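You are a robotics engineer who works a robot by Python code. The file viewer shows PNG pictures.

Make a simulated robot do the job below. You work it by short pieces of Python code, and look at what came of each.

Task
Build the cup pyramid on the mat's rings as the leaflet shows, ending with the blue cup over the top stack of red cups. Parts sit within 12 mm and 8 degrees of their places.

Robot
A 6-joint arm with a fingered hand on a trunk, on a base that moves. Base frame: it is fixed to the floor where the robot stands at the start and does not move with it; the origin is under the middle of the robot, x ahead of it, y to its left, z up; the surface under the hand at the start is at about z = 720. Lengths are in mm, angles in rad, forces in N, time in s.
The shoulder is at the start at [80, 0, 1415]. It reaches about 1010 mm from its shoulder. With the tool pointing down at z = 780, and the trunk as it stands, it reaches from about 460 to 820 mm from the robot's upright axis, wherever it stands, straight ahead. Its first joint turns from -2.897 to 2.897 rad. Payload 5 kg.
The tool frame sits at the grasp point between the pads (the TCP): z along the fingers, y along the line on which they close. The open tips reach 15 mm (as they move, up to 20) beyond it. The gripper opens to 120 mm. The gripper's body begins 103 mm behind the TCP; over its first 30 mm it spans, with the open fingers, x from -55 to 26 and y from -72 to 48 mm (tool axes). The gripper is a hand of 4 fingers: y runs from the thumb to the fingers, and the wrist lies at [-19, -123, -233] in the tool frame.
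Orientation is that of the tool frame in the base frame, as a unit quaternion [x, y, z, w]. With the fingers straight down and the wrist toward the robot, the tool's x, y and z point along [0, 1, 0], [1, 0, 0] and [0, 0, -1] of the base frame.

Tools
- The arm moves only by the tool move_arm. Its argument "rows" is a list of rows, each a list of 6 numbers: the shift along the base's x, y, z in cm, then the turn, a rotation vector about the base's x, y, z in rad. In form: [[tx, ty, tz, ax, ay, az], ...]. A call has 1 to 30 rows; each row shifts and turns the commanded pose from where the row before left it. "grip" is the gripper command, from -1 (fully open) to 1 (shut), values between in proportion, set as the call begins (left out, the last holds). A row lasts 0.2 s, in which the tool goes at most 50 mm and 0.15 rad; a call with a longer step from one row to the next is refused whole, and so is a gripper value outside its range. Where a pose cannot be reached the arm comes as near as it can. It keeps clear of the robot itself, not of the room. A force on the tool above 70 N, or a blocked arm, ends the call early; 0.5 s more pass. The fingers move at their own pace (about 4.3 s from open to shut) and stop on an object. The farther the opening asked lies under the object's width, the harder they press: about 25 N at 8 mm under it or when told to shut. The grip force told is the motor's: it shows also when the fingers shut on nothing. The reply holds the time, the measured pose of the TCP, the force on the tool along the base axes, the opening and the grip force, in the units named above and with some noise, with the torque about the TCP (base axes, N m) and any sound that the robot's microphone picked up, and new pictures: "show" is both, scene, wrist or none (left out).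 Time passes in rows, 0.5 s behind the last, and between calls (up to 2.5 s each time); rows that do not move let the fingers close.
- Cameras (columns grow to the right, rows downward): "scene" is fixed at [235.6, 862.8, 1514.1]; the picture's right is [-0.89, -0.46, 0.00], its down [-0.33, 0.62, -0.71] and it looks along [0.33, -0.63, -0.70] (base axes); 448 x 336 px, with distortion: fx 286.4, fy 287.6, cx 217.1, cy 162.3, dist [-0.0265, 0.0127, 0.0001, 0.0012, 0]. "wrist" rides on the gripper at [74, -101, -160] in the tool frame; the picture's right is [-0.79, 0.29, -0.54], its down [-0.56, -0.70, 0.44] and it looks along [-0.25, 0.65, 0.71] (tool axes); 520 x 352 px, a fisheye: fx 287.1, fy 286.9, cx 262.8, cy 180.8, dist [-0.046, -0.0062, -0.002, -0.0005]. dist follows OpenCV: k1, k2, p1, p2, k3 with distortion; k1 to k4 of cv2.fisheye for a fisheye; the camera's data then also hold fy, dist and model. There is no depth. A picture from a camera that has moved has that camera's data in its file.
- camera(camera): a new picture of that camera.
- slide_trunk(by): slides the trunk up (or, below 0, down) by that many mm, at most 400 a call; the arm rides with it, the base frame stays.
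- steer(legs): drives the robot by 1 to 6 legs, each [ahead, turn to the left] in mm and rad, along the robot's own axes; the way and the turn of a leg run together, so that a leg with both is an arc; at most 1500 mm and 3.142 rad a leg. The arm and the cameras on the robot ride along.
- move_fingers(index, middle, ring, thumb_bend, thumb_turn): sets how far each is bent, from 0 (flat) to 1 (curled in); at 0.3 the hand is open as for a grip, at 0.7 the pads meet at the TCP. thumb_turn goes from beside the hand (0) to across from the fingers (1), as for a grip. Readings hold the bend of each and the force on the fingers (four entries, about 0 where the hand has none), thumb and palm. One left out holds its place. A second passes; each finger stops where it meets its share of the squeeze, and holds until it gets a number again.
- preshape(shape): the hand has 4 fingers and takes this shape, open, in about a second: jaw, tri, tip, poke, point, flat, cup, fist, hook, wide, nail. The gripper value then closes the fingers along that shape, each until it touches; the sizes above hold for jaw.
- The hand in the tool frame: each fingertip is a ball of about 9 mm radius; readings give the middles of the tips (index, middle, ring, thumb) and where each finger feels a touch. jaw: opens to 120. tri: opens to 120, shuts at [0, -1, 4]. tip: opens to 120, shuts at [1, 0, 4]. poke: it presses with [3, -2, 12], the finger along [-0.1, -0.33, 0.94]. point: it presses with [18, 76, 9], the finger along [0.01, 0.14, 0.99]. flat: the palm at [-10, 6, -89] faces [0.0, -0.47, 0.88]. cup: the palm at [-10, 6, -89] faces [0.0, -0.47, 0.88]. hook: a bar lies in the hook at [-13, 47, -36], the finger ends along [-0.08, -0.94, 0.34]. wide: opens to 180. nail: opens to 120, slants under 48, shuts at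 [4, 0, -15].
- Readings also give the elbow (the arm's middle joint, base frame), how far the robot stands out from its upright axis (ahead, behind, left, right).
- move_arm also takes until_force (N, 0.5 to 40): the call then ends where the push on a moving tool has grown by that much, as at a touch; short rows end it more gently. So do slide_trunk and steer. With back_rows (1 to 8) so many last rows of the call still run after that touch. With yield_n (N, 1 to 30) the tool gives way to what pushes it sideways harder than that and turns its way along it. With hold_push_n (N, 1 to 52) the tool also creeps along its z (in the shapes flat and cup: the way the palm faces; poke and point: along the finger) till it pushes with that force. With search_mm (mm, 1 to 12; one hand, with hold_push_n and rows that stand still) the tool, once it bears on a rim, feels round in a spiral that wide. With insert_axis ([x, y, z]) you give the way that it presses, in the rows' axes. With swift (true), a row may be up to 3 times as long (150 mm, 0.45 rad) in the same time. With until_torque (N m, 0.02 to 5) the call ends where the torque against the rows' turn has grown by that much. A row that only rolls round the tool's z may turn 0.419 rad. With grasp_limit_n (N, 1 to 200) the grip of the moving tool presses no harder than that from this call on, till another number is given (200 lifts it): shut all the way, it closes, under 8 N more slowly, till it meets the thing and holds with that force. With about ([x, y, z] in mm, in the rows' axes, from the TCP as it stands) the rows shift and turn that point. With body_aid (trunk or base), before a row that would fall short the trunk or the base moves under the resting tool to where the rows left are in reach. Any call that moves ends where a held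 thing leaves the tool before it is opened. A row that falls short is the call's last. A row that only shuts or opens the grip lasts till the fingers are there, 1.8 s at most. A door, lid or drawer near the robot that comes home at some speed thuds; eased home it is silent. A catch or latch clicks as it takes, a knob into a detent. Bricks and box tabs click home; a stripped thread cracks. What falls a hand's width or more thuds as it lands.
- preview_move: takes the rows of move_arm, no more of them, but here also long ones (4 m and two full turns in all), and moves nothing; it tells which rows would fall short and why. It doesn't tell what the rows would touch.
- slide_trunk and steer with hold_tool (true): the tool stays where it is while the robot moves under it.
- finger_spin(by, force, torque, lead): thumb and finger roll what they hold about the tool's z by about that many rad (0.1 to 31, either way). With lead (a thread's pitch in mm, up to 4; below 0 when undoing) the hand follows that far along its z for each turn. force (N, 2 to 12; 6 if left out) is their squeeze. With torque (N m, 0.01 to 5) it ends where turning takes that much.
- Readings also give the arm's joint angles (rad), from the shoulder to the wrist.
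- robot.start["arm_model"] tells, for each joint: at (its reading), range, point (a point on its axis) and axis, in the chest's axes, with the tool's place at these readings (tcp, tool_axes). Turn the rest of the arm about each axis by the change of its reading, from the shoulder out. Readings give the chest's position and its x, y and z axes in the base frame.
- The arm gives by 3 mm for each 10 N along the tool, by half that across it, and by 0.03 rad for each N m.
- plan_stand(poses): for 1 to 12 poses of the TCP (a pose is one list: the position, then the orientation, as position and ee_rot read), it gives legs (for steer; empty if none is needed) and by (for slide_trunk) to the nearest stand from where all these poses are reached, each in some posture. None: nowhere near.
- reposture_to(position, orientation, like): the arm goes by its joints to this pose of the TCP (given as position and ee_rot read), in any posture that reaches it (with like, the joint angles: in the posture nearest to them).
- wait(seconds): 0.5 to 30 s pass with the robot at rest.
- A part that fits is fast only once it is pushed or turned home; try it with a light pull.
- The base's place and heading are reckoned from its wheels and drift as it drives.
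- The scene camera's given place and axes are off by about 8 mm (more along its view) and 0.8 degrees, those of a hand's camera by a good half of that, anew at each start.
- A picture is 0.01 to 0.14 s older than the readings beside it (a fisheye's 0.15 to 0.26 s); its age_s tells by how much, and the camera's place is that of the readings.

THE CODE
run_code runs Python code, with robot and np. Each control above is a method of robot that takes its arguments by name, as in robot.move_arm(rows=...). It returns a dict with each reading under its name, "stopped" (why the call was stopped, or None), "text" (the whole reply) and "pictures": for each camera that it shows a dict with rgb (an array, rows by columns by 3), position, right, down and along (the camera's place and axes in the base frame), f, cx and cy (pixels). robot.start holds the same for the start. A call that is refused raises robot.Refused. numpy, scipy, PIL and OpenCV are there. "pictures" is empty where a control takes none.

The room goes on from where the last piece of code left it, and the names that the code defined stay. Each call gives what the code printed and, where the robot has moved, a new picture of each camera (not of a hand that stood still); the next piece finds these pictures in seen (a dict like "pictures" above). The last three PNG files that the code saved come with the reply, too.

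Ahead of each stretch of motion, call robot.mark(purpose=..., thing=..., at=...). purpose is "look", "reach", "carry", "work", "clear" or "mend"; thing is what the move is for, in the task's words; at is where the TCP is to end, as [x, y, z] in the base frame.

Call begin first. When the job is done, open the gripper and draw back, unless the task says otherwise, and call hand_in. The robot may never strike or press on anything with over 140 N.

Request:
begin()

```text
The code runs in /workdir/runs/start0.
time: 0.0
position: [588.8, -88.8, 1054.1]
ee_rot: [0.707, 0.707, 0.0, 0.0]
contact_force: [-0.2, -0.2, 0.5]
moment: [0.06, -0.02, -0.03]
finger_gap: 119.7
gripper_force: 0.0
shape: jaw
bend: [0.3, 0.3, 0.3, 0.3, 0.97]
finger forces: [0.1, 0.0, 0.0, 0.0, 0.1, 0.0]
fingertips: [[7.0, 68.2, 3.2], [-13.5, 68.8, 5.0], [-36.0, 69.0, 0.1], [0.3, -68.6, 2.2]]
joint angles: [0.272, 0.316, 0.0, 2.173, 0.169, -1.857, -0.171]
elbow: [235.6, -44.9, 1041.6]
trunk travel left (down, up): [-694.0, 146.0]
robot x, y, heading: [2.0, 3.4, 0.004]
stands out: [681.0, 296.0, 338.0, 338.0]
chest position: [-0.1, -0.1, 1415.4]
chest axes: [[1.0, 0.0, -0.0001], [0.0, 1.0, 0.0], [0.0001, 0.0, 1.0]]
at 0 s; pictures: scene, wrist
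```

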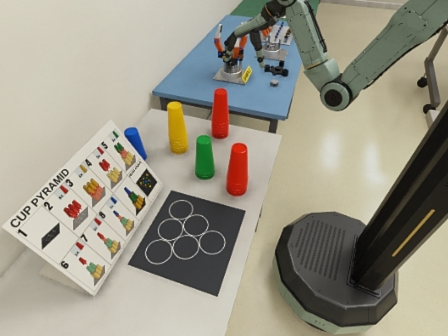

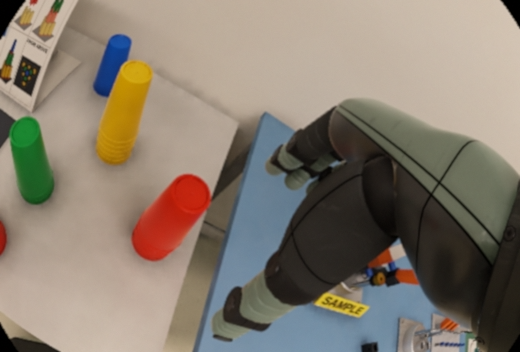

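```python
from PIL import Image
import cv2
s=robot.start
print(s.keys())
for k,v in s['pictures'].items():
    print(k,{a:b for a,b in v.items() if a!='rgb'})
print(s['arm_model'])
im=s['pictures']['scene']['rgb']
Image.fromarray(im).resize((1344,1008),Image.LANCZOS).save('a.png')
Image.fromarray(im[110:305,0:180]).resize((1080,1170),Image.LANCZOS).save('b.png')
Image.fromarray(s['pictures']['wrist']['rgb']).resize((1560,1056),Image.LANCZOS).save('c.png')
```

```text
dict_keys(['stopped', 'text', 'time', 'position', 'ee_rot', 'contact_force', 'moment', 'finger_gap', 'gripper_force', 'shape', 'bend', 'finger forces', 'fingertips', 'joint angles', 'elbow', 'trunk travel left (down, up)', 'robot x, y, heading', 'stands out', 'chest position', 'chest axes', 'pictures', 'arm_model'])
scene {'position': array([ 235.6,  862.8, 1514.1]), 'right': array([-0.8863, -0.4631,  0.    ]), 'down': array([-0.3252,  0.6224, -0.712 ]), 'along': array([ 0.3297, -0.631 , -0.7022]), 'f': 286.4, 'cx': 217.1, 'cy': 162.3, 'fy': 287.6, 'dist': array([-0.0265,  0.0127,  0.0001,  0.0012,  0.    ]), 'model': 'radial', 'age_s': 0.096}
wrist {'position': array([ 488.1,  -14.4, 1213.5]), 'right': array([ 0.2889, -0.7895,  0.5414]), 'down': array([-0.7007, -0.5597, -0.4424]), 'along': array([ 0.6523, -0.2517, -0.7149]), 'f': 287.1, 'cx': 262.8, 'cy': 180.8, 'fy': 286.9, 'dist': array([-0.046 , -0.0062, -0.002 , -0.0005]), 'model': 'fisheye', 'age_s': 0.212}
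{'at': [0.27175, 0.31608, 0.0, 2.17241, 0.16912, -1.85686, -0.17052], 'range': [[-2.86234, 2.86234], [-1.15192, 2.16421], [0.0, 0.0], [0.03491, 2.56563], [-2.86234, 2.86234], [-2.00713, 2.00713], [-3.00197, 3.00197]], 'point': [[79.9, 0.0, 105.1], [79.9, 0.0, 0.1], [116.5, -10.2, -116.0], [237.3, -43.8, -374.8], [330.6, -69.8, -311.9], [465.8, -107.5, -128.4], [507.9, -107.5, -184.3]], 'axis': [[0.0001, 0.0, -1.0], [-0.2685, -0.9633, 0.0], [0.0, 0.0, 0.0], [-0.2685, -0.9633, 0.0], [0.5852, -0.1631, 0.7943], [-0.1358, -0.9854, -0.1023], [0.6019, -0.0001, -0.7986]], 'slides': [False, False, False, False, False, False, False], 'tcp': [588.8, -88.1, -361.3], 'tool_axes': [[0.0004, 1.0, 0.0002], [1.0, -0.0004, 0.0001], [0.0001, 0.0002, -1.0]]}
at 0 s; pictures: a.png, b.png, c.png
```

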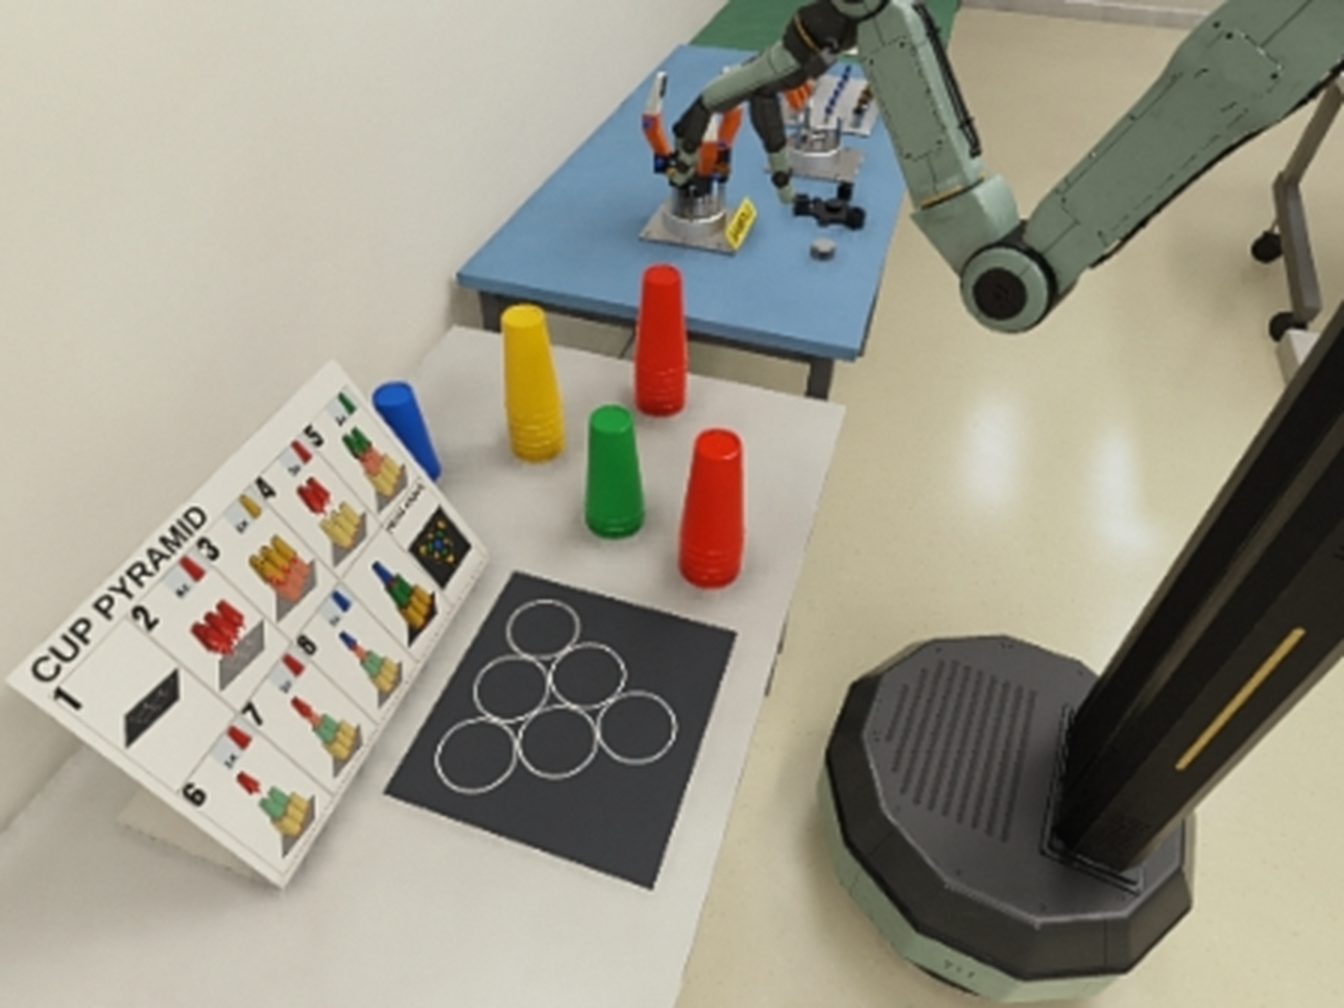

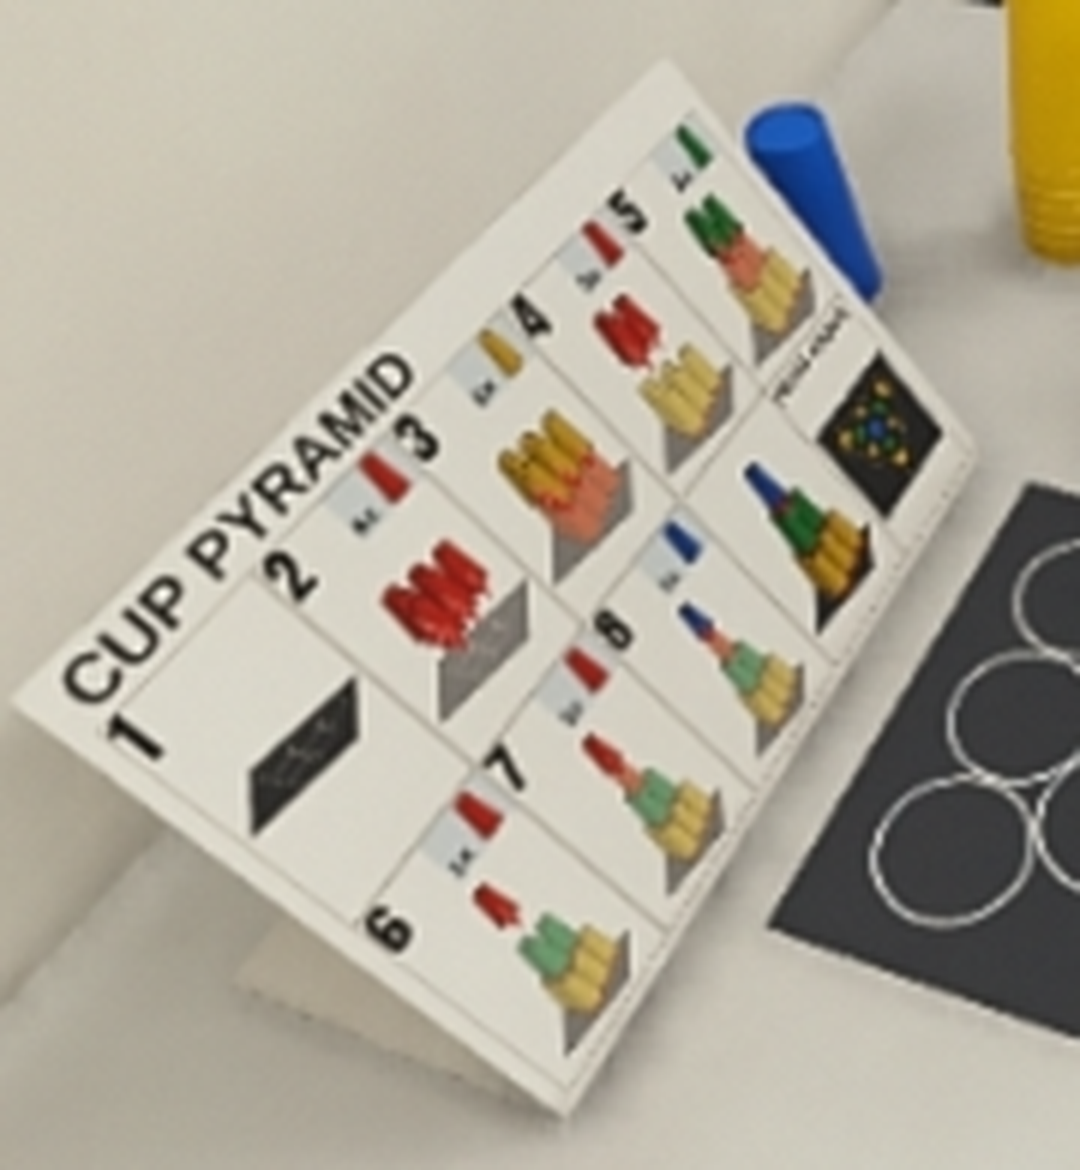

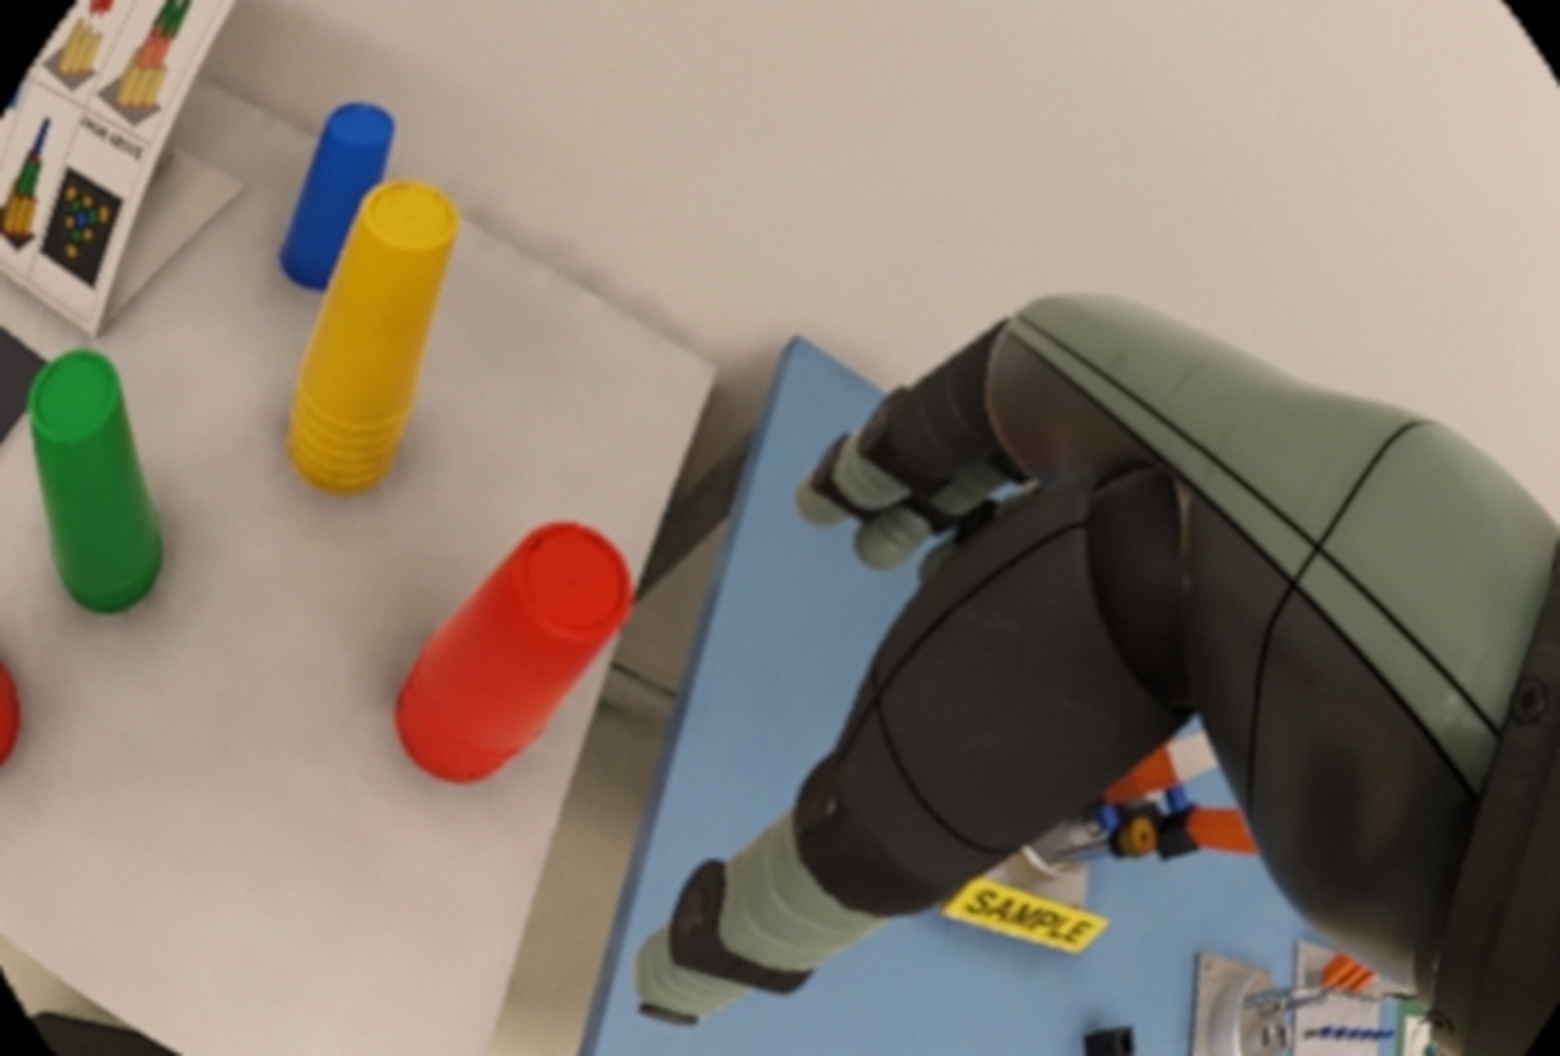

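```python
def avg(cam,n=8):
    ims=[]
    for i in range(n):
        r=robot.camera(camera=cam); p=r['pictures'][cam]; ims.append(p['rgb'].astype(np.float32))
    p=dict(p); p['rgb']=np.clip(np.mean(ims,0)+.5,0,255).astype(np.uint8); p['f32']=np.mean(ims,0)
    return p
S0=avg('scene',12); W0=avg('wrist',12)
print(robot.camera(camera='scene')['text'])
def Kof(p): return np.array([[p['f'],0,p['cx']],[0,p['fy'],p['cy']],[0,0,1.]])
def Rof(p): return np.array([p['right'],p['down'],p['along']]) # world->cam
def proj(p,P):
    P=np.atleast_2d(np.array(P,float)); C=(P-p['position'])@Rof(p).T
    if p['model']=='fisheye':
        r=np.hypot(C[:,0],C[:,1]); th=np.arctan2(r,C[:,2]); k=p['dist']
        td=th*(1+k[0]*th**2+k[1]*th**4+k[2]*th**6+k[3]*th**8)
        sc=td/np.maximum(r,1e-9)
        return np.c_[p['f']*C[:,0]*sc+p['cx'],p['fy']*C[:,1]*sc+p['cy']]
    uv,_=cv2.projectPoints(C.reshape(-1,1,3),np.zeros(3),np.zeros(3),Kof(p),np.array(p['dist'],float))
    return uv.reshape(-1,2)
def ray(p,uv):
    uv=np.atleast_2d(np.array(uv,float)).reshape(-1,1,2)
    if p['model']=='fisheye': n=cv2.fisheye.undistortPoints(uv,Kof(p),np.array(p['dist'],float).reshape(4,1))
    else: n=cv2.undistortPoints(uv,Kof(p),np.array(p['dist'],float))
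    n=n.reshape(-1,2); d=np.c_[n,np.ones(len(n))]@Rof(p)
    return d/np.linalg.norm(d,axis=1,keepdims=True)
def onz(p,uv,z):
    d=ray(p,uv); t=(z-p['position'][2])/d[:,2]
    return p['position']+d*t[:,None]
np.set_printoptions(precision=1,suppress=True,linewidth=150)
rings=np.array([[542,629],[589,675],[511,688],[637,727],[557,740],[476,755]])/3-1/3
print(onz(S0,rings,720))
print('mat',onz(S0,np.array([[514,572],[737,632],[652,888],[385,793]])/3-1/3,720))
print('table',onz(S0,np.array([[455,326],[845,406],[675,1005]])/3-1/3,720))
print('leaf',onz(S0,np.array([[283,890],[490,560]])/3-1/3,720))
src=np.float32([[12,695],[668,58],[980,455],[567,1118]])/6+np.float32([0,110])-np.float32(5/12)
H=cv2.getPerspectiveTransform(src,np.float32([[0,0],[1500,0],[1500,900],[0,900]]))
Image.fromarray(cv2.warpPerspective(S0['rgb'],H,(1500,900),flags=cv2.INTER_LANCZOS4)).save('a.png')
Image.fromarray(S0['rgb'][80:205,115:265]).resize((1350,1125),Image.LANCZOS).save('b.png')
Image.fromarray(W0['rgb'][0:280,0:230]).resize((1150,1400),Image.LANCZOS).save('c.png')
```

```text
taken
[[614.3 407.4 720. ]
 [536.4 435.  720. ]
 [601.9 487.7 720. ]
 [460.9 465.8 720. ]
 [526.  516.6 720. ]
 [589.3 568.6 720. ]]
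mat [[689.2 352.8 720. ]
 [417.4 309.1 720. ]
 [372.8 601.2 720. ]
 [644.2 642.9 720. ]]
table [[1067.3  -33.6  720. ]
 [ 437.9 -131.   720. ]
 [ 312.8  675.4  720. ]]
leaf [[665.7 758.  720. ]
 [725.8 350.7 720. ]]
at 0 s; pictures: a.png, b.png, c.png
```

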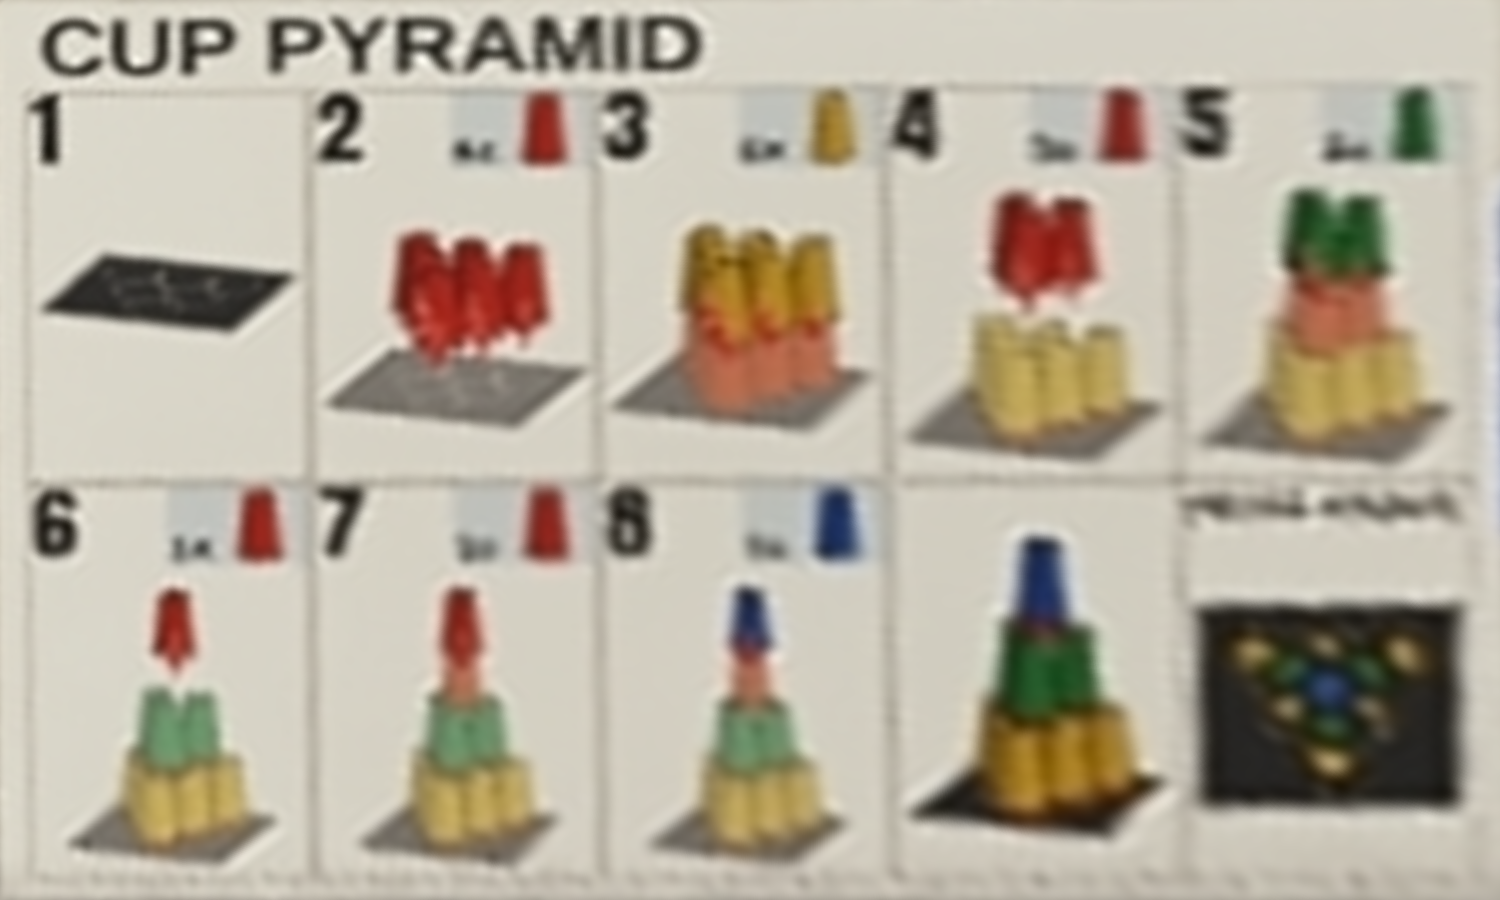

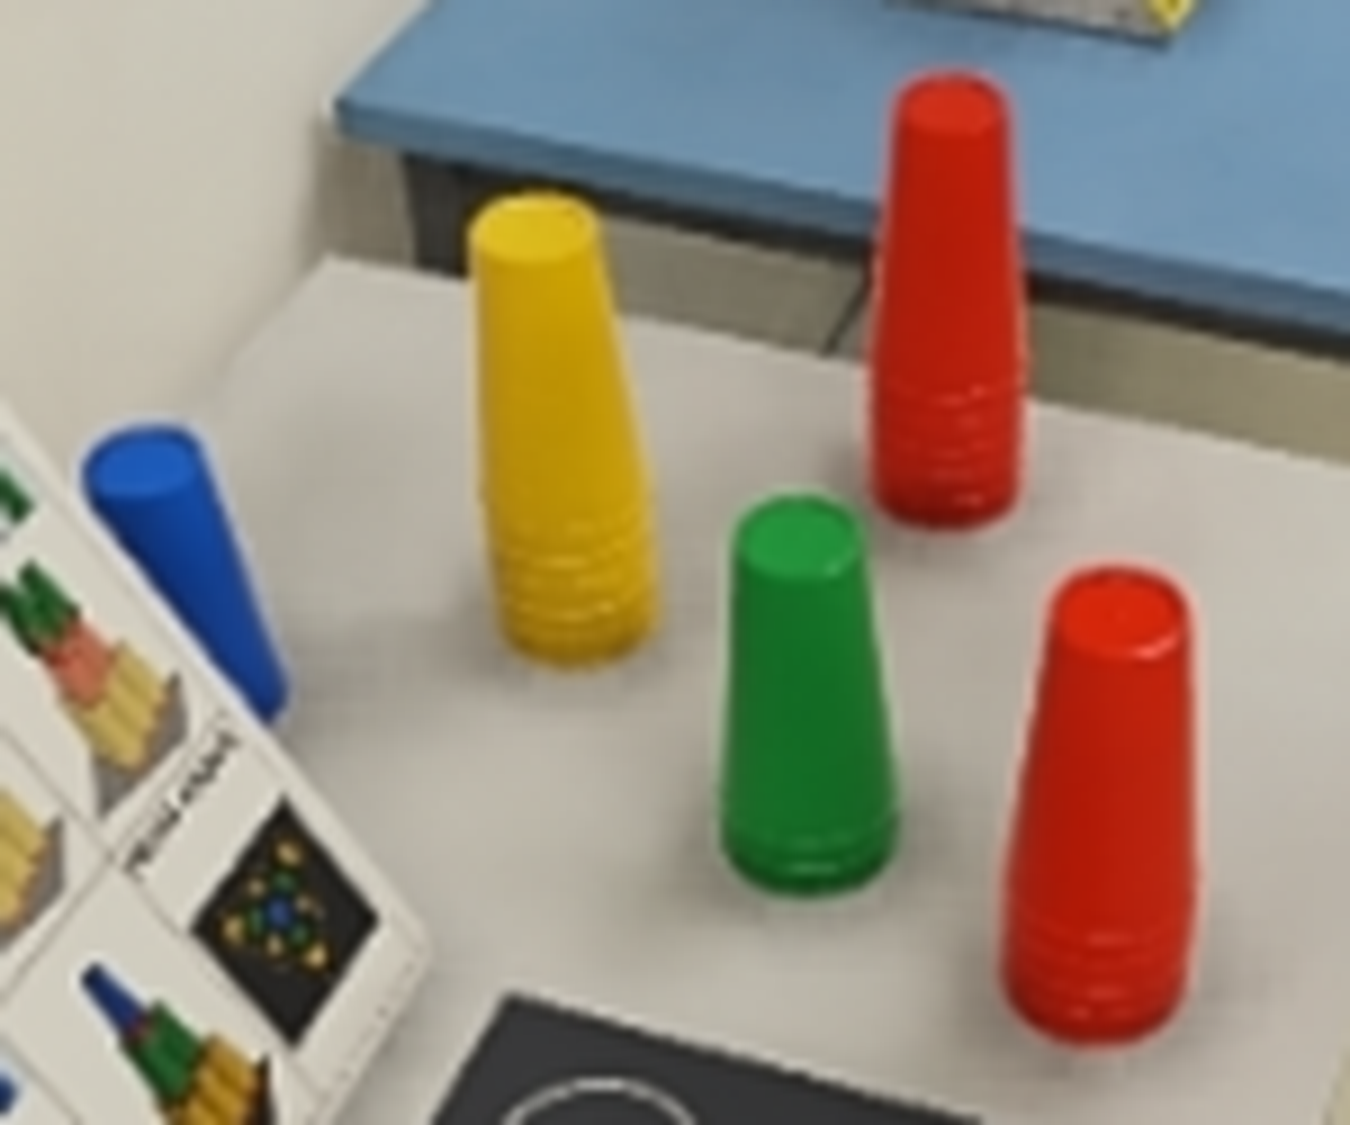

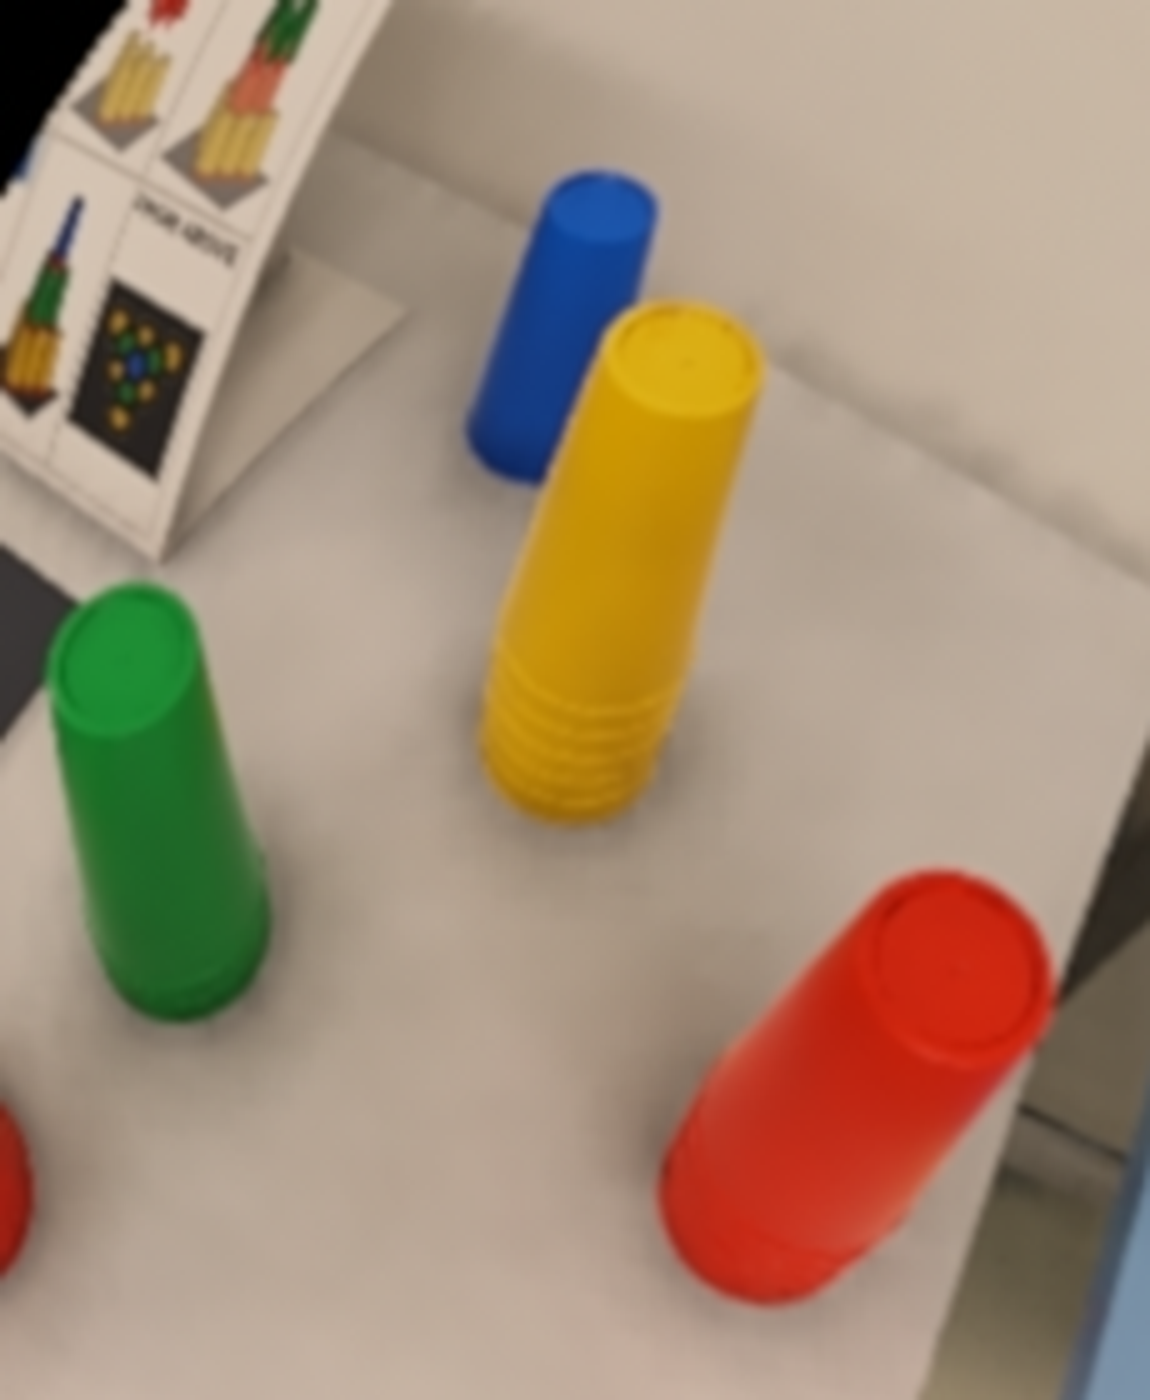

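```python
def tri(obs):
    A=np.zeros((3,3));b=np.zeros(3)
    for p,uv in obs:
        d=ray(p,uv)[0];M=np.eye(3)-np.outer(d,d);A+=M;b+=M@p['position']
    X=np.linalg.solve(A,b)
    return X,[np.linalg.norm(np.cross(X-p['position'],ray(p,uv)[0])).round(1) for p,uv in obs]
sb=lambda u,v:((u+.5)/9-.5+115,(v+.5)/9-.5+80)
wb=lambda u,v:((u+.5)/5-.5,(v+.5)/5-.5)
tops={'RA':(sb(951,103),wb(955,968)),'Y':(sb(535,228),wb(684,358)),'G':(sb(798,535),wb(124,659)),'B':(sb(144,462),wb(601,206))}
for k,(a,b) in tops.items(): print(k,tri([(S0,a),(W0,b)]))
for k,uv in {'RA':sb(946,478),'Y':sb(578,612),'G':sb(811,832),'RB':sb(1095,975)}.items(): print(k,onz(S0,uv,720))
for k,uv in {'RA':wb(765,1200),'Y':wb(570,752),'G':wb(180,930),'B':wb(532,428)}.items(): print(k,onz(W0,uv,720))
```

```text
RA (array([686.2, -39.3, 911. ]), [np.float64(7.6), np.float64(7.6)])
Y (array([795.2, 134.4, 917.5]), [np.float64(2.6), np.float64(2.6)])
G (array([624. , 211.9, 875.7]), [np.float64(5.9), np.float64(5.9)])
B (array([917.4, 261.5, 841.5]), [np.float64(1.1), np.float64(1.1)])
RA [[684.3 -20.3 720. ]]
Y [[790.4 146.  720. ]]
G [[626.2 217.8 720. ]]
RB [[486.2 233.7 720. ]]
RA [[667.8 -37.4 720. ]]
Y [[774.7 125.6 720. ]]
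G [[611.8 205.4 720. ]]
B [[898.9 255.2 720. ]]
at 0 s; pictures: none, as the robot has not moved
```

```python
from scipy.spatial.transform import Rotation as Rot
from scipy.optimize import least_squares
from scipy.ndimage import map_coordinates, gaussian_filter
from scipy.spatial import ConvexHull
def corr(p,e):
    # e: shift in camera axes (mm), rotation in camera axes (deg)
    R=Rof(p); q=dict(p); q['position']=p['position']+np.array(e[:3])@R
    R2=Rot.from_rotvec(np.radians(e[3:6])).as_matrix()@R
    q['right'],q['down'],q['along']=R2; return q
TH=np.linspace(0,2*np.pi,72,endpoint=False)
def circ(x,y,z,r,th=TH): return np.c_[x+r*np.cos(th),y+r*np.sin(th),np.full(len(th),z)]
def stackpts(x,y,z0,n,g):
    return np.vstack([circ(x,y,z0+1,g['R']),circ(x,y,z0+(n-1)*g['p']+2,g['R']),circ(x,y,z0+(n-1)*g['p']+g['H'],g['r'])])
def hull(p,P):
    uv=proj(p,P); h=ConvexHull(uv); return uv[h.vertices],h.equations
def sd(eq,pts): return (pts@eq[:,:2].T+eq[:,2]).max(1)
def cmask(im,c):
    im=im.astype(np.float32); R,G,B=im[...,0],im[...,1],im[...,2]; m=im.max(2)+10
    return {'r':(R-np.maximum(G,B))/m,'y':(np.minimum(R,G*1.25)-B)/m,'g':(G-np.maximum(R,B))/m,'b':(B-np.maximum(R,G*0.8))/m}[c]
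def contour(p,c,seed,thr):
    m=cmask(p['rgb'],c); k=4
    mm=(cv2.resize(m,None,fx=k,fy=k,interpolation=cv2.INTER_LINEAR)>thr).astype(np.uint8)
    n,l=cv2.connectedComponents(mm); mm=(l==l[int(seed[1]*k),int(seed[0]*k)]).astype(np.uint8)
    cs,_=cv2.findContours(mm,cv2.RETR_EXTERNAL,cv2.CHAIN_APPROX_NONE); c_=max(cs,key=len)[:,0,:].astype(float)
    return (c_+.5)/k-.5
def refine(p,pts,nrm,w=3.0,mincon=25):
    # half-way colour transition along the normal
    im=p.get('f32',p['rgb'].astype(np.float32)); ts=np.linspace(-w,w,int(w*8)+1); out=[]
    for a,n in zip(pts,nrm):
        q=a+ts[:,None]*n
        if q.min()<1 or q[:,0].max()>im.shape[1]-2 or q[:,1].max()>im.shape[0]-2: continue
        v=np.stack([map_coordinates(im[...,k],[q[:,1],q[:,0]],order=1) for k in range(3)],1)
        a0,a1=v[:3].mean(0),v[-3:].mean(0); d=a1-a0
        if np.linalg.norm(d)<mincon: continue
        f=(v-a0)@d/(d@d); i=np.where((f[:-1]<.5)&(f[1:]>=.5))[0]
        if len(i)!=1: continue
        i=i[0]; out.append(a+n*(ts[i]+(ts[1]-ts[0])*(.5-f[i])/(f[i+1]-f[i])))
    return np.array(out).reshape(-1,2)
def edge(p,c,seed,thr):
    c_=contour(p,c,seed,thr); t=np.roll(c_,-6,0)-np.roll(c_,6,0); n=np.c_[t[:,1],-t[:,0]]; n/=np.linalg.norm(n,axis=1,keepdims=True)+1e-9
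    return refine(p,c_[::6],n[::6])
obs=[]
for nm,c,seed in [('RA','r',(220,110)),('RB','r',(238,168)),('Y','y',(177,125)),('G','g',(204,158)),('B','b',(134,137))]:
    obs.append((S0,'s',nm,edge(S0,c,seed,{'r':.35,'y':.5,'g':.3,'b':.4}[c])))
for nm,c,seed in [('RA','r',(170,215)),('Y','y',(124,110)),('G','g',(30,160)),('B','b',(113,60))]:
    obs.append((W0,'w',nm,edge(W0,c,seed,{'r':.4,'y':.55,'g':.3,'b':.3}[c])))
N0={'RA':6,'RB':5,'Y':6,'G':3,'B':1}
names=list(N0)
def unpack(x):
    return dict(es=x[:6],ew=x[6:12],z=x[12],g=dict(R=x[13],r=x[14],H=x[15],p=x[16]),pos={k:x[17+2*i:19+2*i] for i,k in enumerate(names)},n={'RA':x[27],'RB':x[28],'Y':6,'G':x[29],'B':1})
def res(x):
    u=unpack(x); o=[]
    for p,cam,nm,pts in obs:
        q=corr(p,u['e'+cam]); _,eq=hull(q,stackpts(*u['pos'][nm],u['z'],u['n'][nm],u['g'])); r=sd(eq,pts)/0.5
        o.append(np.sign(r)*np.sqrt(np.log1p(r*r))*0.5)
    o+= [u['es']/np.array([5,5,8,.5,.5,.5]),u['ew']/np.array([3,3,4,.3,.3,.3]),[(u['z']-720)/8]]
    return np.concatenate(o)
x0=np.r_[np.zeros(12),715,39,27,125,15,680,-33,485,228,785,135,620,212,910,258,6,5,3]
def res_soft(x):
    u=unpack(x); o=[]
    for p,cam,nm,pts in obs:
        q=corr(p,u['e'+cam]); _,eq=hull(q,stackpts(*u['pos'][nm],u['z'],u['n'][nm],u['g'])); r=sd(eq,pts)/2
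        o.append(np.sign(r)*np.sqrt(np.log1p(r*r))*2)
    o+= [u['es']/np.array([5,5,8,.5,.5,.5]),u['ew']/np.array([3,3,4,.3,.3,.3]),[(u['z']-720)/8]]
    return np.concatenate(o)
x1=least_squares(res_soft,x0,diff_step=None,max_nfev=40).x
sol=least_squares(res,x1,max_nfev=60); U=unpack(sol.x)
np.set_printoptions(precision=2); print(U)
def draw(p,polys,ptsl,box,k,fn):
    x0_,y0_,x1_,y1_=box; im=cv2.resize(p['rgb'][y0_:y1_,x0_:x1_],None,fx=k,fy=k,interpolation=cv2.INTER_CUBIC).copy()
    T=lambda a:((np.array(a)-[x0_,y0_]+.5)*k-.5)
    for a in polys: cv2.polylines(im,[(T(a)*16).astype(np.int32)],True,(0,255,255),1,cv2.LINE_AA,4)
    for a in ptsl:
        for b in T(a): cv2.circle(im,(int(round(b[0])),int(round(b[1]))),2,(0,0,0),-1)
    Image.fromarray(im).save(fn)
for p,cam,box,k,fn in [(S0,'s',(115,80,265,205),8,'a.png'),(W0,'w',(0,0,230,280),4,'b.png')]:
    q=corr(p,U['e'+cam])
    draw(p,[hull(q,stackpts(*U['pos'][nm],U['z'],U['n'][nm],U['g']))[0] for nm in names],[o[3] for o in obs if o[1]==cam],box,k,fn)
```

```text
{'es': array([ 2.69, -2.22, -4.13, -0.28, -0.97, -0.53]), 'ew': array([-0.74, -0.46,  1.86, -0.03, -0.14,  0.39]), 'z': np.float64(719.8093465343501), 'g': {'R': np.float64(36.232041124214476), 'r': np.float64(24.516637396448836), 'H': np.float64(134.72874946720273), 'p': np.float64(15.443955785974644)}, 'pos': {'RA': array([664.88, -37.97]), 'RB': array([472.32, 219.26]), 'Y': array([775.29, 126.42]), 'G': array([612.51, 201.3 ]), 'B': array([897.97, 249.64])}, 'n': {'RA': np.float64(6.059458727931428), 'RB': np.float64(5.056840160033727), 'Y': 6, 'G': np.float64(3.0586386118943008), 'B': 1}}
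at 0 s; pictures: a.png, b.png
```

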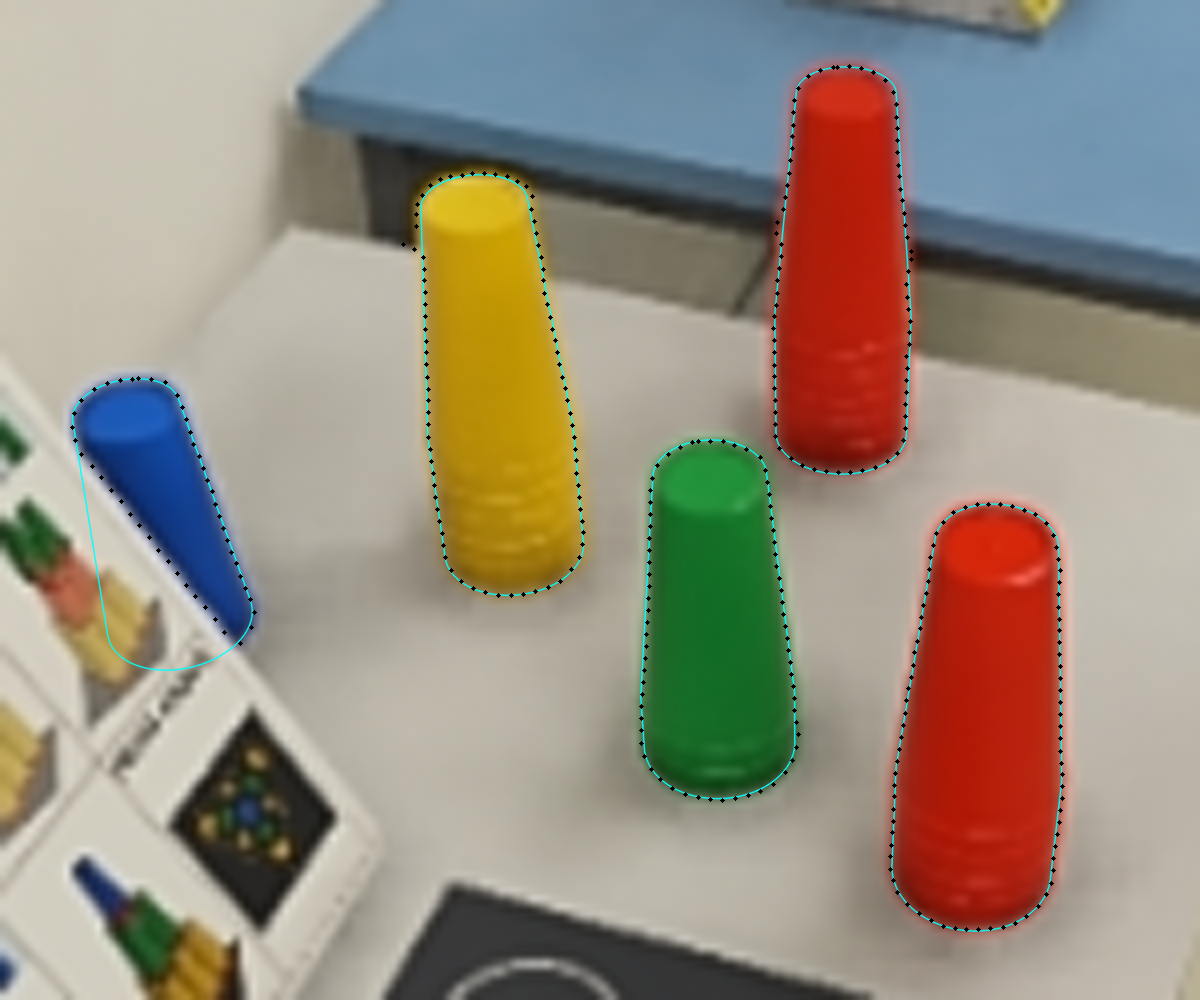

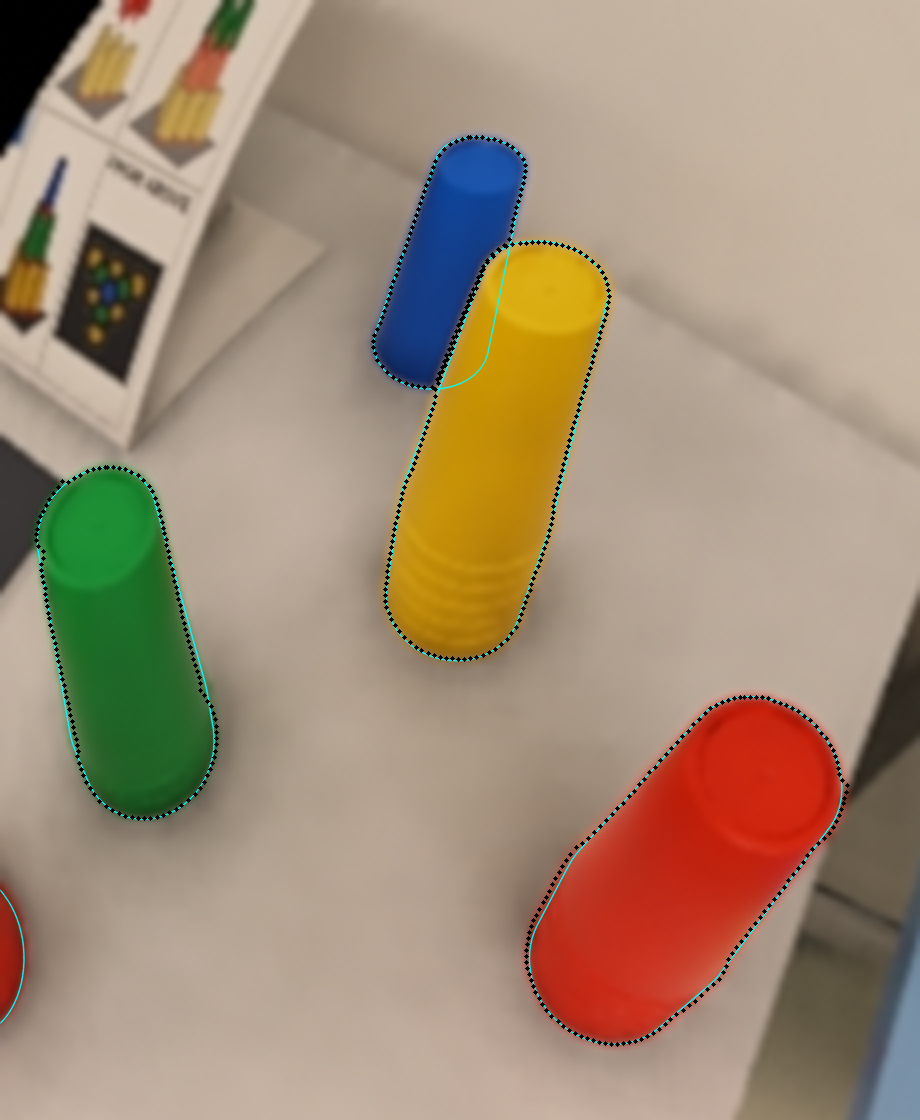

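```python
Sq=corr(S0,U['es'])
rc=onz(Sq,rings,722); print(rc)
def ringpts(p,q,c,z,r,w=5):
    im=p['f32'].mean(2); out=[]
    for t in np.linspace(0,2*np.pi,48,endpoint=False):
        a=(np.degrees(t)-38.8+30)%60-30
        if abs(a)<16: continue
        rr=np.linspace(r-w,r+w,41); P=np.c_[c[0]+rr*np.cos(t),c[1]+rr*np.sin(t),np.full(41,z)]; uv=proj(q,P)
        if uv.min()<2 or uv[:,0].max()>im.shape[1]-3 or uv[:,1].max()>im.shape[0]-3: continue
        v=map_coordinates(im,[uv[:,1],uv[:,0]],order=3); i=v.argmax()
        col=np.stack([map_coordinates(p['f32'][...,k],[uv[:,1],uv[:,0]],order=1) for k in range(3)],1)
        if (col.max(1)-col.min(1)).max()>40: continue
        lo=max(v[0],v[-1])
        if v[i]-lo<25: continue
        wt=np.maximum(v-(lo+v[i])/2,0); out.append((uv*wt[:,None]).sum(0)/wt.sum())
    return np.array(out).reshape(-1,2)
for c in rc:
    pts=ringpts(S0,Sq,c,722,40,7); P=onz(Sq,pts,722)
    f=least_squares(lambda x:np.hypot(P[:,0]-x[0],P[:,1]-x[1])-x[2],[c[0],c[1],40]); print(len(pts),f.x,np.std(f.fun))
print('table',onz(Sq,np.array([[455,326],[845,406],[675,1005]])/3-1/3,720))
bl,br=onz(Sq,src[[3,2]],722); print(bl,br)
e=(bl-br)/np.linalg.norm(bl-br)
for uv,b in [(src[0],bl),(src[1],br)]:
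    d=ray(Sq,uv)[0]; t=((b-Sq['position'])@e)/(d@e); print('top',Sq['position']+t*d)
AM=s['arm_model']; JI=[0,1,3,4,5,6]
def fk(q):
    R=np.eye(3);t=np.zeros(3);pts=[]
    for i in range(7):
        a=np.array(AM['axis'][i]);p=np.array(AM['point'][i]);pts.append(R@p+t)
        if i==2: continue
        Ri=Rot.from_rotvec(a/np.linalg.norm(a)*(q[i]-AM['at'][i])).as_matrix()
        t=t+R@(p-Ri@p);R=R@Ri
    return R@np.array(AM['tcp'])+t,R@np.array(AM['tool_axes']).T,pts
R0=np.array([[0,1,0],[1,0,0],[0,0,-1.]]).T
def Ryaw(d): return Rot.from_euler('z',d,degrees=True).as_matrix()@R0
def ik(P,R,chest=(0,0,1415.4),head=0):
    Rh=Rot.from_euler('z',head).as_matrix(); Pc=Rh.T@(np.array(P)-chest); Rc=Rh.T@R
    def f(x):
        q=np.zeros(7);q[JI]=x;p,r,_=fk(q); return np.r_[p-Pc,300*Rot.from_matrix(r@Rc.T).as_rotvec()]
    rg=np.array(AM['range'])[JI]; x0=np.array([-np.arctan2(Pc[1],Pc[0]-80),.5,1.5,0,-1.3,0])
    o=least_squares(f,x0,bounds=(rg[:,0],rg[:,1])); q=np.zeros(7);q[JI]=o.x
    return q,np.linalg.norm(o.fun),Rh@fk(q)[2][3]+chest
for ch in [(0,0,1415),(0,0,1340),(80,0,1415),(80,0,1350)]:
  print(ch)
  for nm,P,yw in [('RBlo',(472,219,835),9),('RBhi',(472,219,1040),9),('RAlo',(665,-38,835),9),('RAhi',(665,-38,1060),9),('Ylo',(775,126,835),9),('B',(898,250,835),9),('far',(585,560,835),9),('far',(585,560,835),40),('far',(585,560,835),69),('near hi',(452,458,1010),9),('top',(545,470,1310),9),('top',(545,470,1310),40)]:
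    q,e_,el=ik(P,Ryaw(yw),ch); print(' ',nm,yw,q,round(e_,1),el.round())
```

```text
[[602.93 392.42 722.  ]
 [525.11 421.54 722.  ]
 [591.79 473.57 722.  ]
 [449.76 453.98 722.  ]
 [516.03 504.05 722.  ]
 [580.4  555.37 722.  ]]
20 [602.65 391.26  39.49] 0.22449854810284353
21 [527.14 422.18  39.71] 0.5482904568136138
23 [591.72 472.77  39.6 ] 0.5676973450854985
22 [451.21 453.42  39.59] 0.265731983985005
22 [515.69 503.59  39.54] 0.30252709104022063
22 [580.59 553.9   39.44] 0.37456945189959767
table [[1054.37  -64.13  720.  ]
 [ 417.01 -153.52  720.  ]
 [ 304.8   667.29  720.  ]]
[660.42 743.44 722.  ] [716.86 329.63 722.  ]
top [804.38 763.08 988.24]
top [861.63 349.38 983.49]
(0, 0, 1415)
  RBlo 9 [-0.58 -0.12  0.    1.98 -0.26 -1.27  0.43] 0.0 [  73.   -5. 1006.]
  RBhi 9 [-0.58  0.15  0.    2.37 -0.27 -1.91  0.26] 0.0 [ 163.   55. 1018.]
  RAlo 9 [ 0.16  0.24  0.    1.56  0.21 -1.19 -0.34] 0.0 [ 211.  -21. 1028.]
  RAhi 9 [ 0.16  0.46  0.    1.94  0.19 -1.78 -0.22] 0.0 [ 293.  -35. 1068.]
  Ylo 9 [-0.15  0.54  0.    1.1   0.   -0.99 -0.01] 0.0 [ 319.   36. 1085.]
  B 9 [-0.29  1.01  0.    0.21 -0.17 -0.51  0.26] 52.3 [ 430.  106. 1232.]
  far 9 [-0.93  0.8   0.    0.61 -0.53 -0.99  0.98] 0.0 [ 270.  257. 1161.]
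  far 40 [-0.83  0.71  0.    0.8  -0.11 -0.86  0.18] 0.0 [ 277.  217. 1130.]
  far 69 [-0.74  0.8   0.    0.61  0.37 -0.85 -0.63] 0.0 [ 316.  216. 1161.]
  near hi 9 [-1.03  0.42  0.    1.83 -0.49 -1.77  0.65] 0.0 [ 184.  173. 1059.]
  top 9 [-0.91  1.03  0.    1.61 -0.51 -2.01  0.36] 38.3 [ 308.  290. 1239.]
  top 40 [-0.77  1.02  0.    1.68 -0.05 -2.01  0.04] 28.0 [ 342.  257. 1235.]
(0, 0, 1340)
  RBlo 9 [-0.58 -0.06  0.    2.15 -0.25 -1.5   0.37] 0.0 [ 92.   8. 931.]
  RBhi 9 [-0.59  0.25  0.    2.45 -0.29 -2.01  0.21] 29.0 [194.  76. 955.]
  RAlo 9 [ 0.16  0.28  0.    1.73  0.19 -1.39 -0.29] 0.0 [227. -24. 959.]
  RAhi 9 [ 0.16  0.6   0.    1.99  0.21 -1.96 -0.18] 0.0 [ 337.  -42. 1025.]
  Ylo 9 [-0.15  0.55  0.    1.3   0.   -1.2  -0.01] 0.0 [ 323.   37. 1013.]
  B 9 [-0.29  1.11  0.    0.21 -0.14 -0.64  0.22] 25.3 [ 445.  111. 1193.]
  far 9 [-0.93  0.76  0.    0.92 -0.47 -1.22  0.83] 0.0 [ 263.  247. 1070.]
  far 40 [-0.83  0.69  0.    1.05 -0.09 -1.1   0.15] 0.0 [ 274.  213. 1050.]
  far 69 [-0.74  0.76  0.    0.92  0.31 -1.1  -0.52] 0.0 [ 307.  207. 1070.]
  near hi 9 [-1.03  0.53  0.    1.9  -0.51 -1.94  0.56] 0.0 [ 204.  206. 1009.]
  top 9 [-0.91  1.2   0.    1.48 -0.55 -2.01  0.33] 58.9 [ 320.  311. 1228.]
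  top 40 [-0.77  1.18  0.    1.55 -0.05 -2.01  0.03] 51.6 [ 360.  274. 1223.]
(80, 0, 1415)
  RBlo 9 [-0.75 -0.27  0.    2.12 -0.36 -1.31  0.59] 0.0 [ 107.  -50. 1013.]
  RBhi 9 [-0.75  0.02  0.    2.54 -0.38 -1.98  0.34] 0.0 [ 195.   32. 1009.]
  RAlo 9 [ 0.2   0.05  0.    1.81  0.22 -1.25 -0.36] 0.0 [ 216.  -11. 1010.]
  RAhi 9 [ 0.2   0.32  0.    2.2   0.22 -1.89 -0.21] 0.0 [ 320.  -32. 1040.]
  Ylo 9 [-0.17  0.32  0.    1.45 -0.01 -1.12  0.02] 0.0 [ 321.   28. 1040.]
  B 9 [-0.33  0.84  0.    0.53 -0.15 -0.74  0.25] 0.0 [ 471.  106. 1172.]
  far 9 [-1.04  0.61  0.    0.97 -0.53 -1.19  0.98] 0.0 [ 294.  228. 1104.]
  far 40 [-0.94  0.52  0.    1.12 -0.17 -1.02  0.28] 0.0 [ 301.  191. 1082.]
  far 69 [-0.83  0.57  0.    1.04  0.26 -1.02 -0.44] 0.0 [ 329.  186. 1093.]
  near hi 9 [-1.18  0.35  0.    1.95 -0.57 -1.87  0.73] 0.0 [ 227.  162. 1045.]
  top 9 [-1.05  0.91  0.    1.82 -0.67 -2.01  0.36] 74.3 [ 330.  300. 1195.]
  top 40 [-0.9   0.89  0.    1.9  -0.15 -2.01  0.07] 66.5 [ 372.  267. 1189.]
(80, 0, 1350)
  RBlo 9 [-0.75 -0.23  0.    2.28 -0.34 -1.5   0.52] 0.0 [120. -37. 945.]
  RBhi 9 [-0.76  0.1   0.    2.57 -0.42 -2.01  0.29] 41.5 [218.  55. 949.]
  RAlo 9 [ 0.2   0.09  0.    1.96  0.21 -1.43 -0.32] 0.0 [232. -14. 948.]
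  RAhi 9 [ 0.2   0.42  0.    2.25  0.24 -2.01 -0.18] 14.8 [358. -40. 995.]
  Ylo 9 [-0.17  0.34  0.    1.6  -0.01 -1.3   0.02] 0.0 [331.  30. 980.]
  B 9 [-0.33  0.78  0.    0.85 -0.12 -0.99  0.21] 0.0 [ 456.  101. 1087.]
  far 9 [-1.04  0.61  0.    1.16 -0.5  -1.35  0.89] 0.0 [ 294.  228. 1038.]
  far 40 [-0.94  0.53  0.    1.29 -0.15 -1.2   0.25] 0.0 [ 302.  194. 1019.]
  far 69 [-0.83  0.57  0.    1.23  0.24 -1.2  -0.39] 0.0 [ 330.  187. 1029.]
  near hi 9 [-1.18  0.45  0.    2.02 -0.6  -2.01  0.63] 2.2 [ 241.  195. 1000.]
  top 9 [-1.07  1.04  0.    1.74 -0.74 -2.01  0.3 ] 94.0 [ 337.  326. 1179.]
  top 40 [-0.9   1.03  0.    1.81 -0.17 -2.01  0.06] 91.4 [ 388.  290. 1172.]
at 0 s; pictures: none, as the robot has not moved
```

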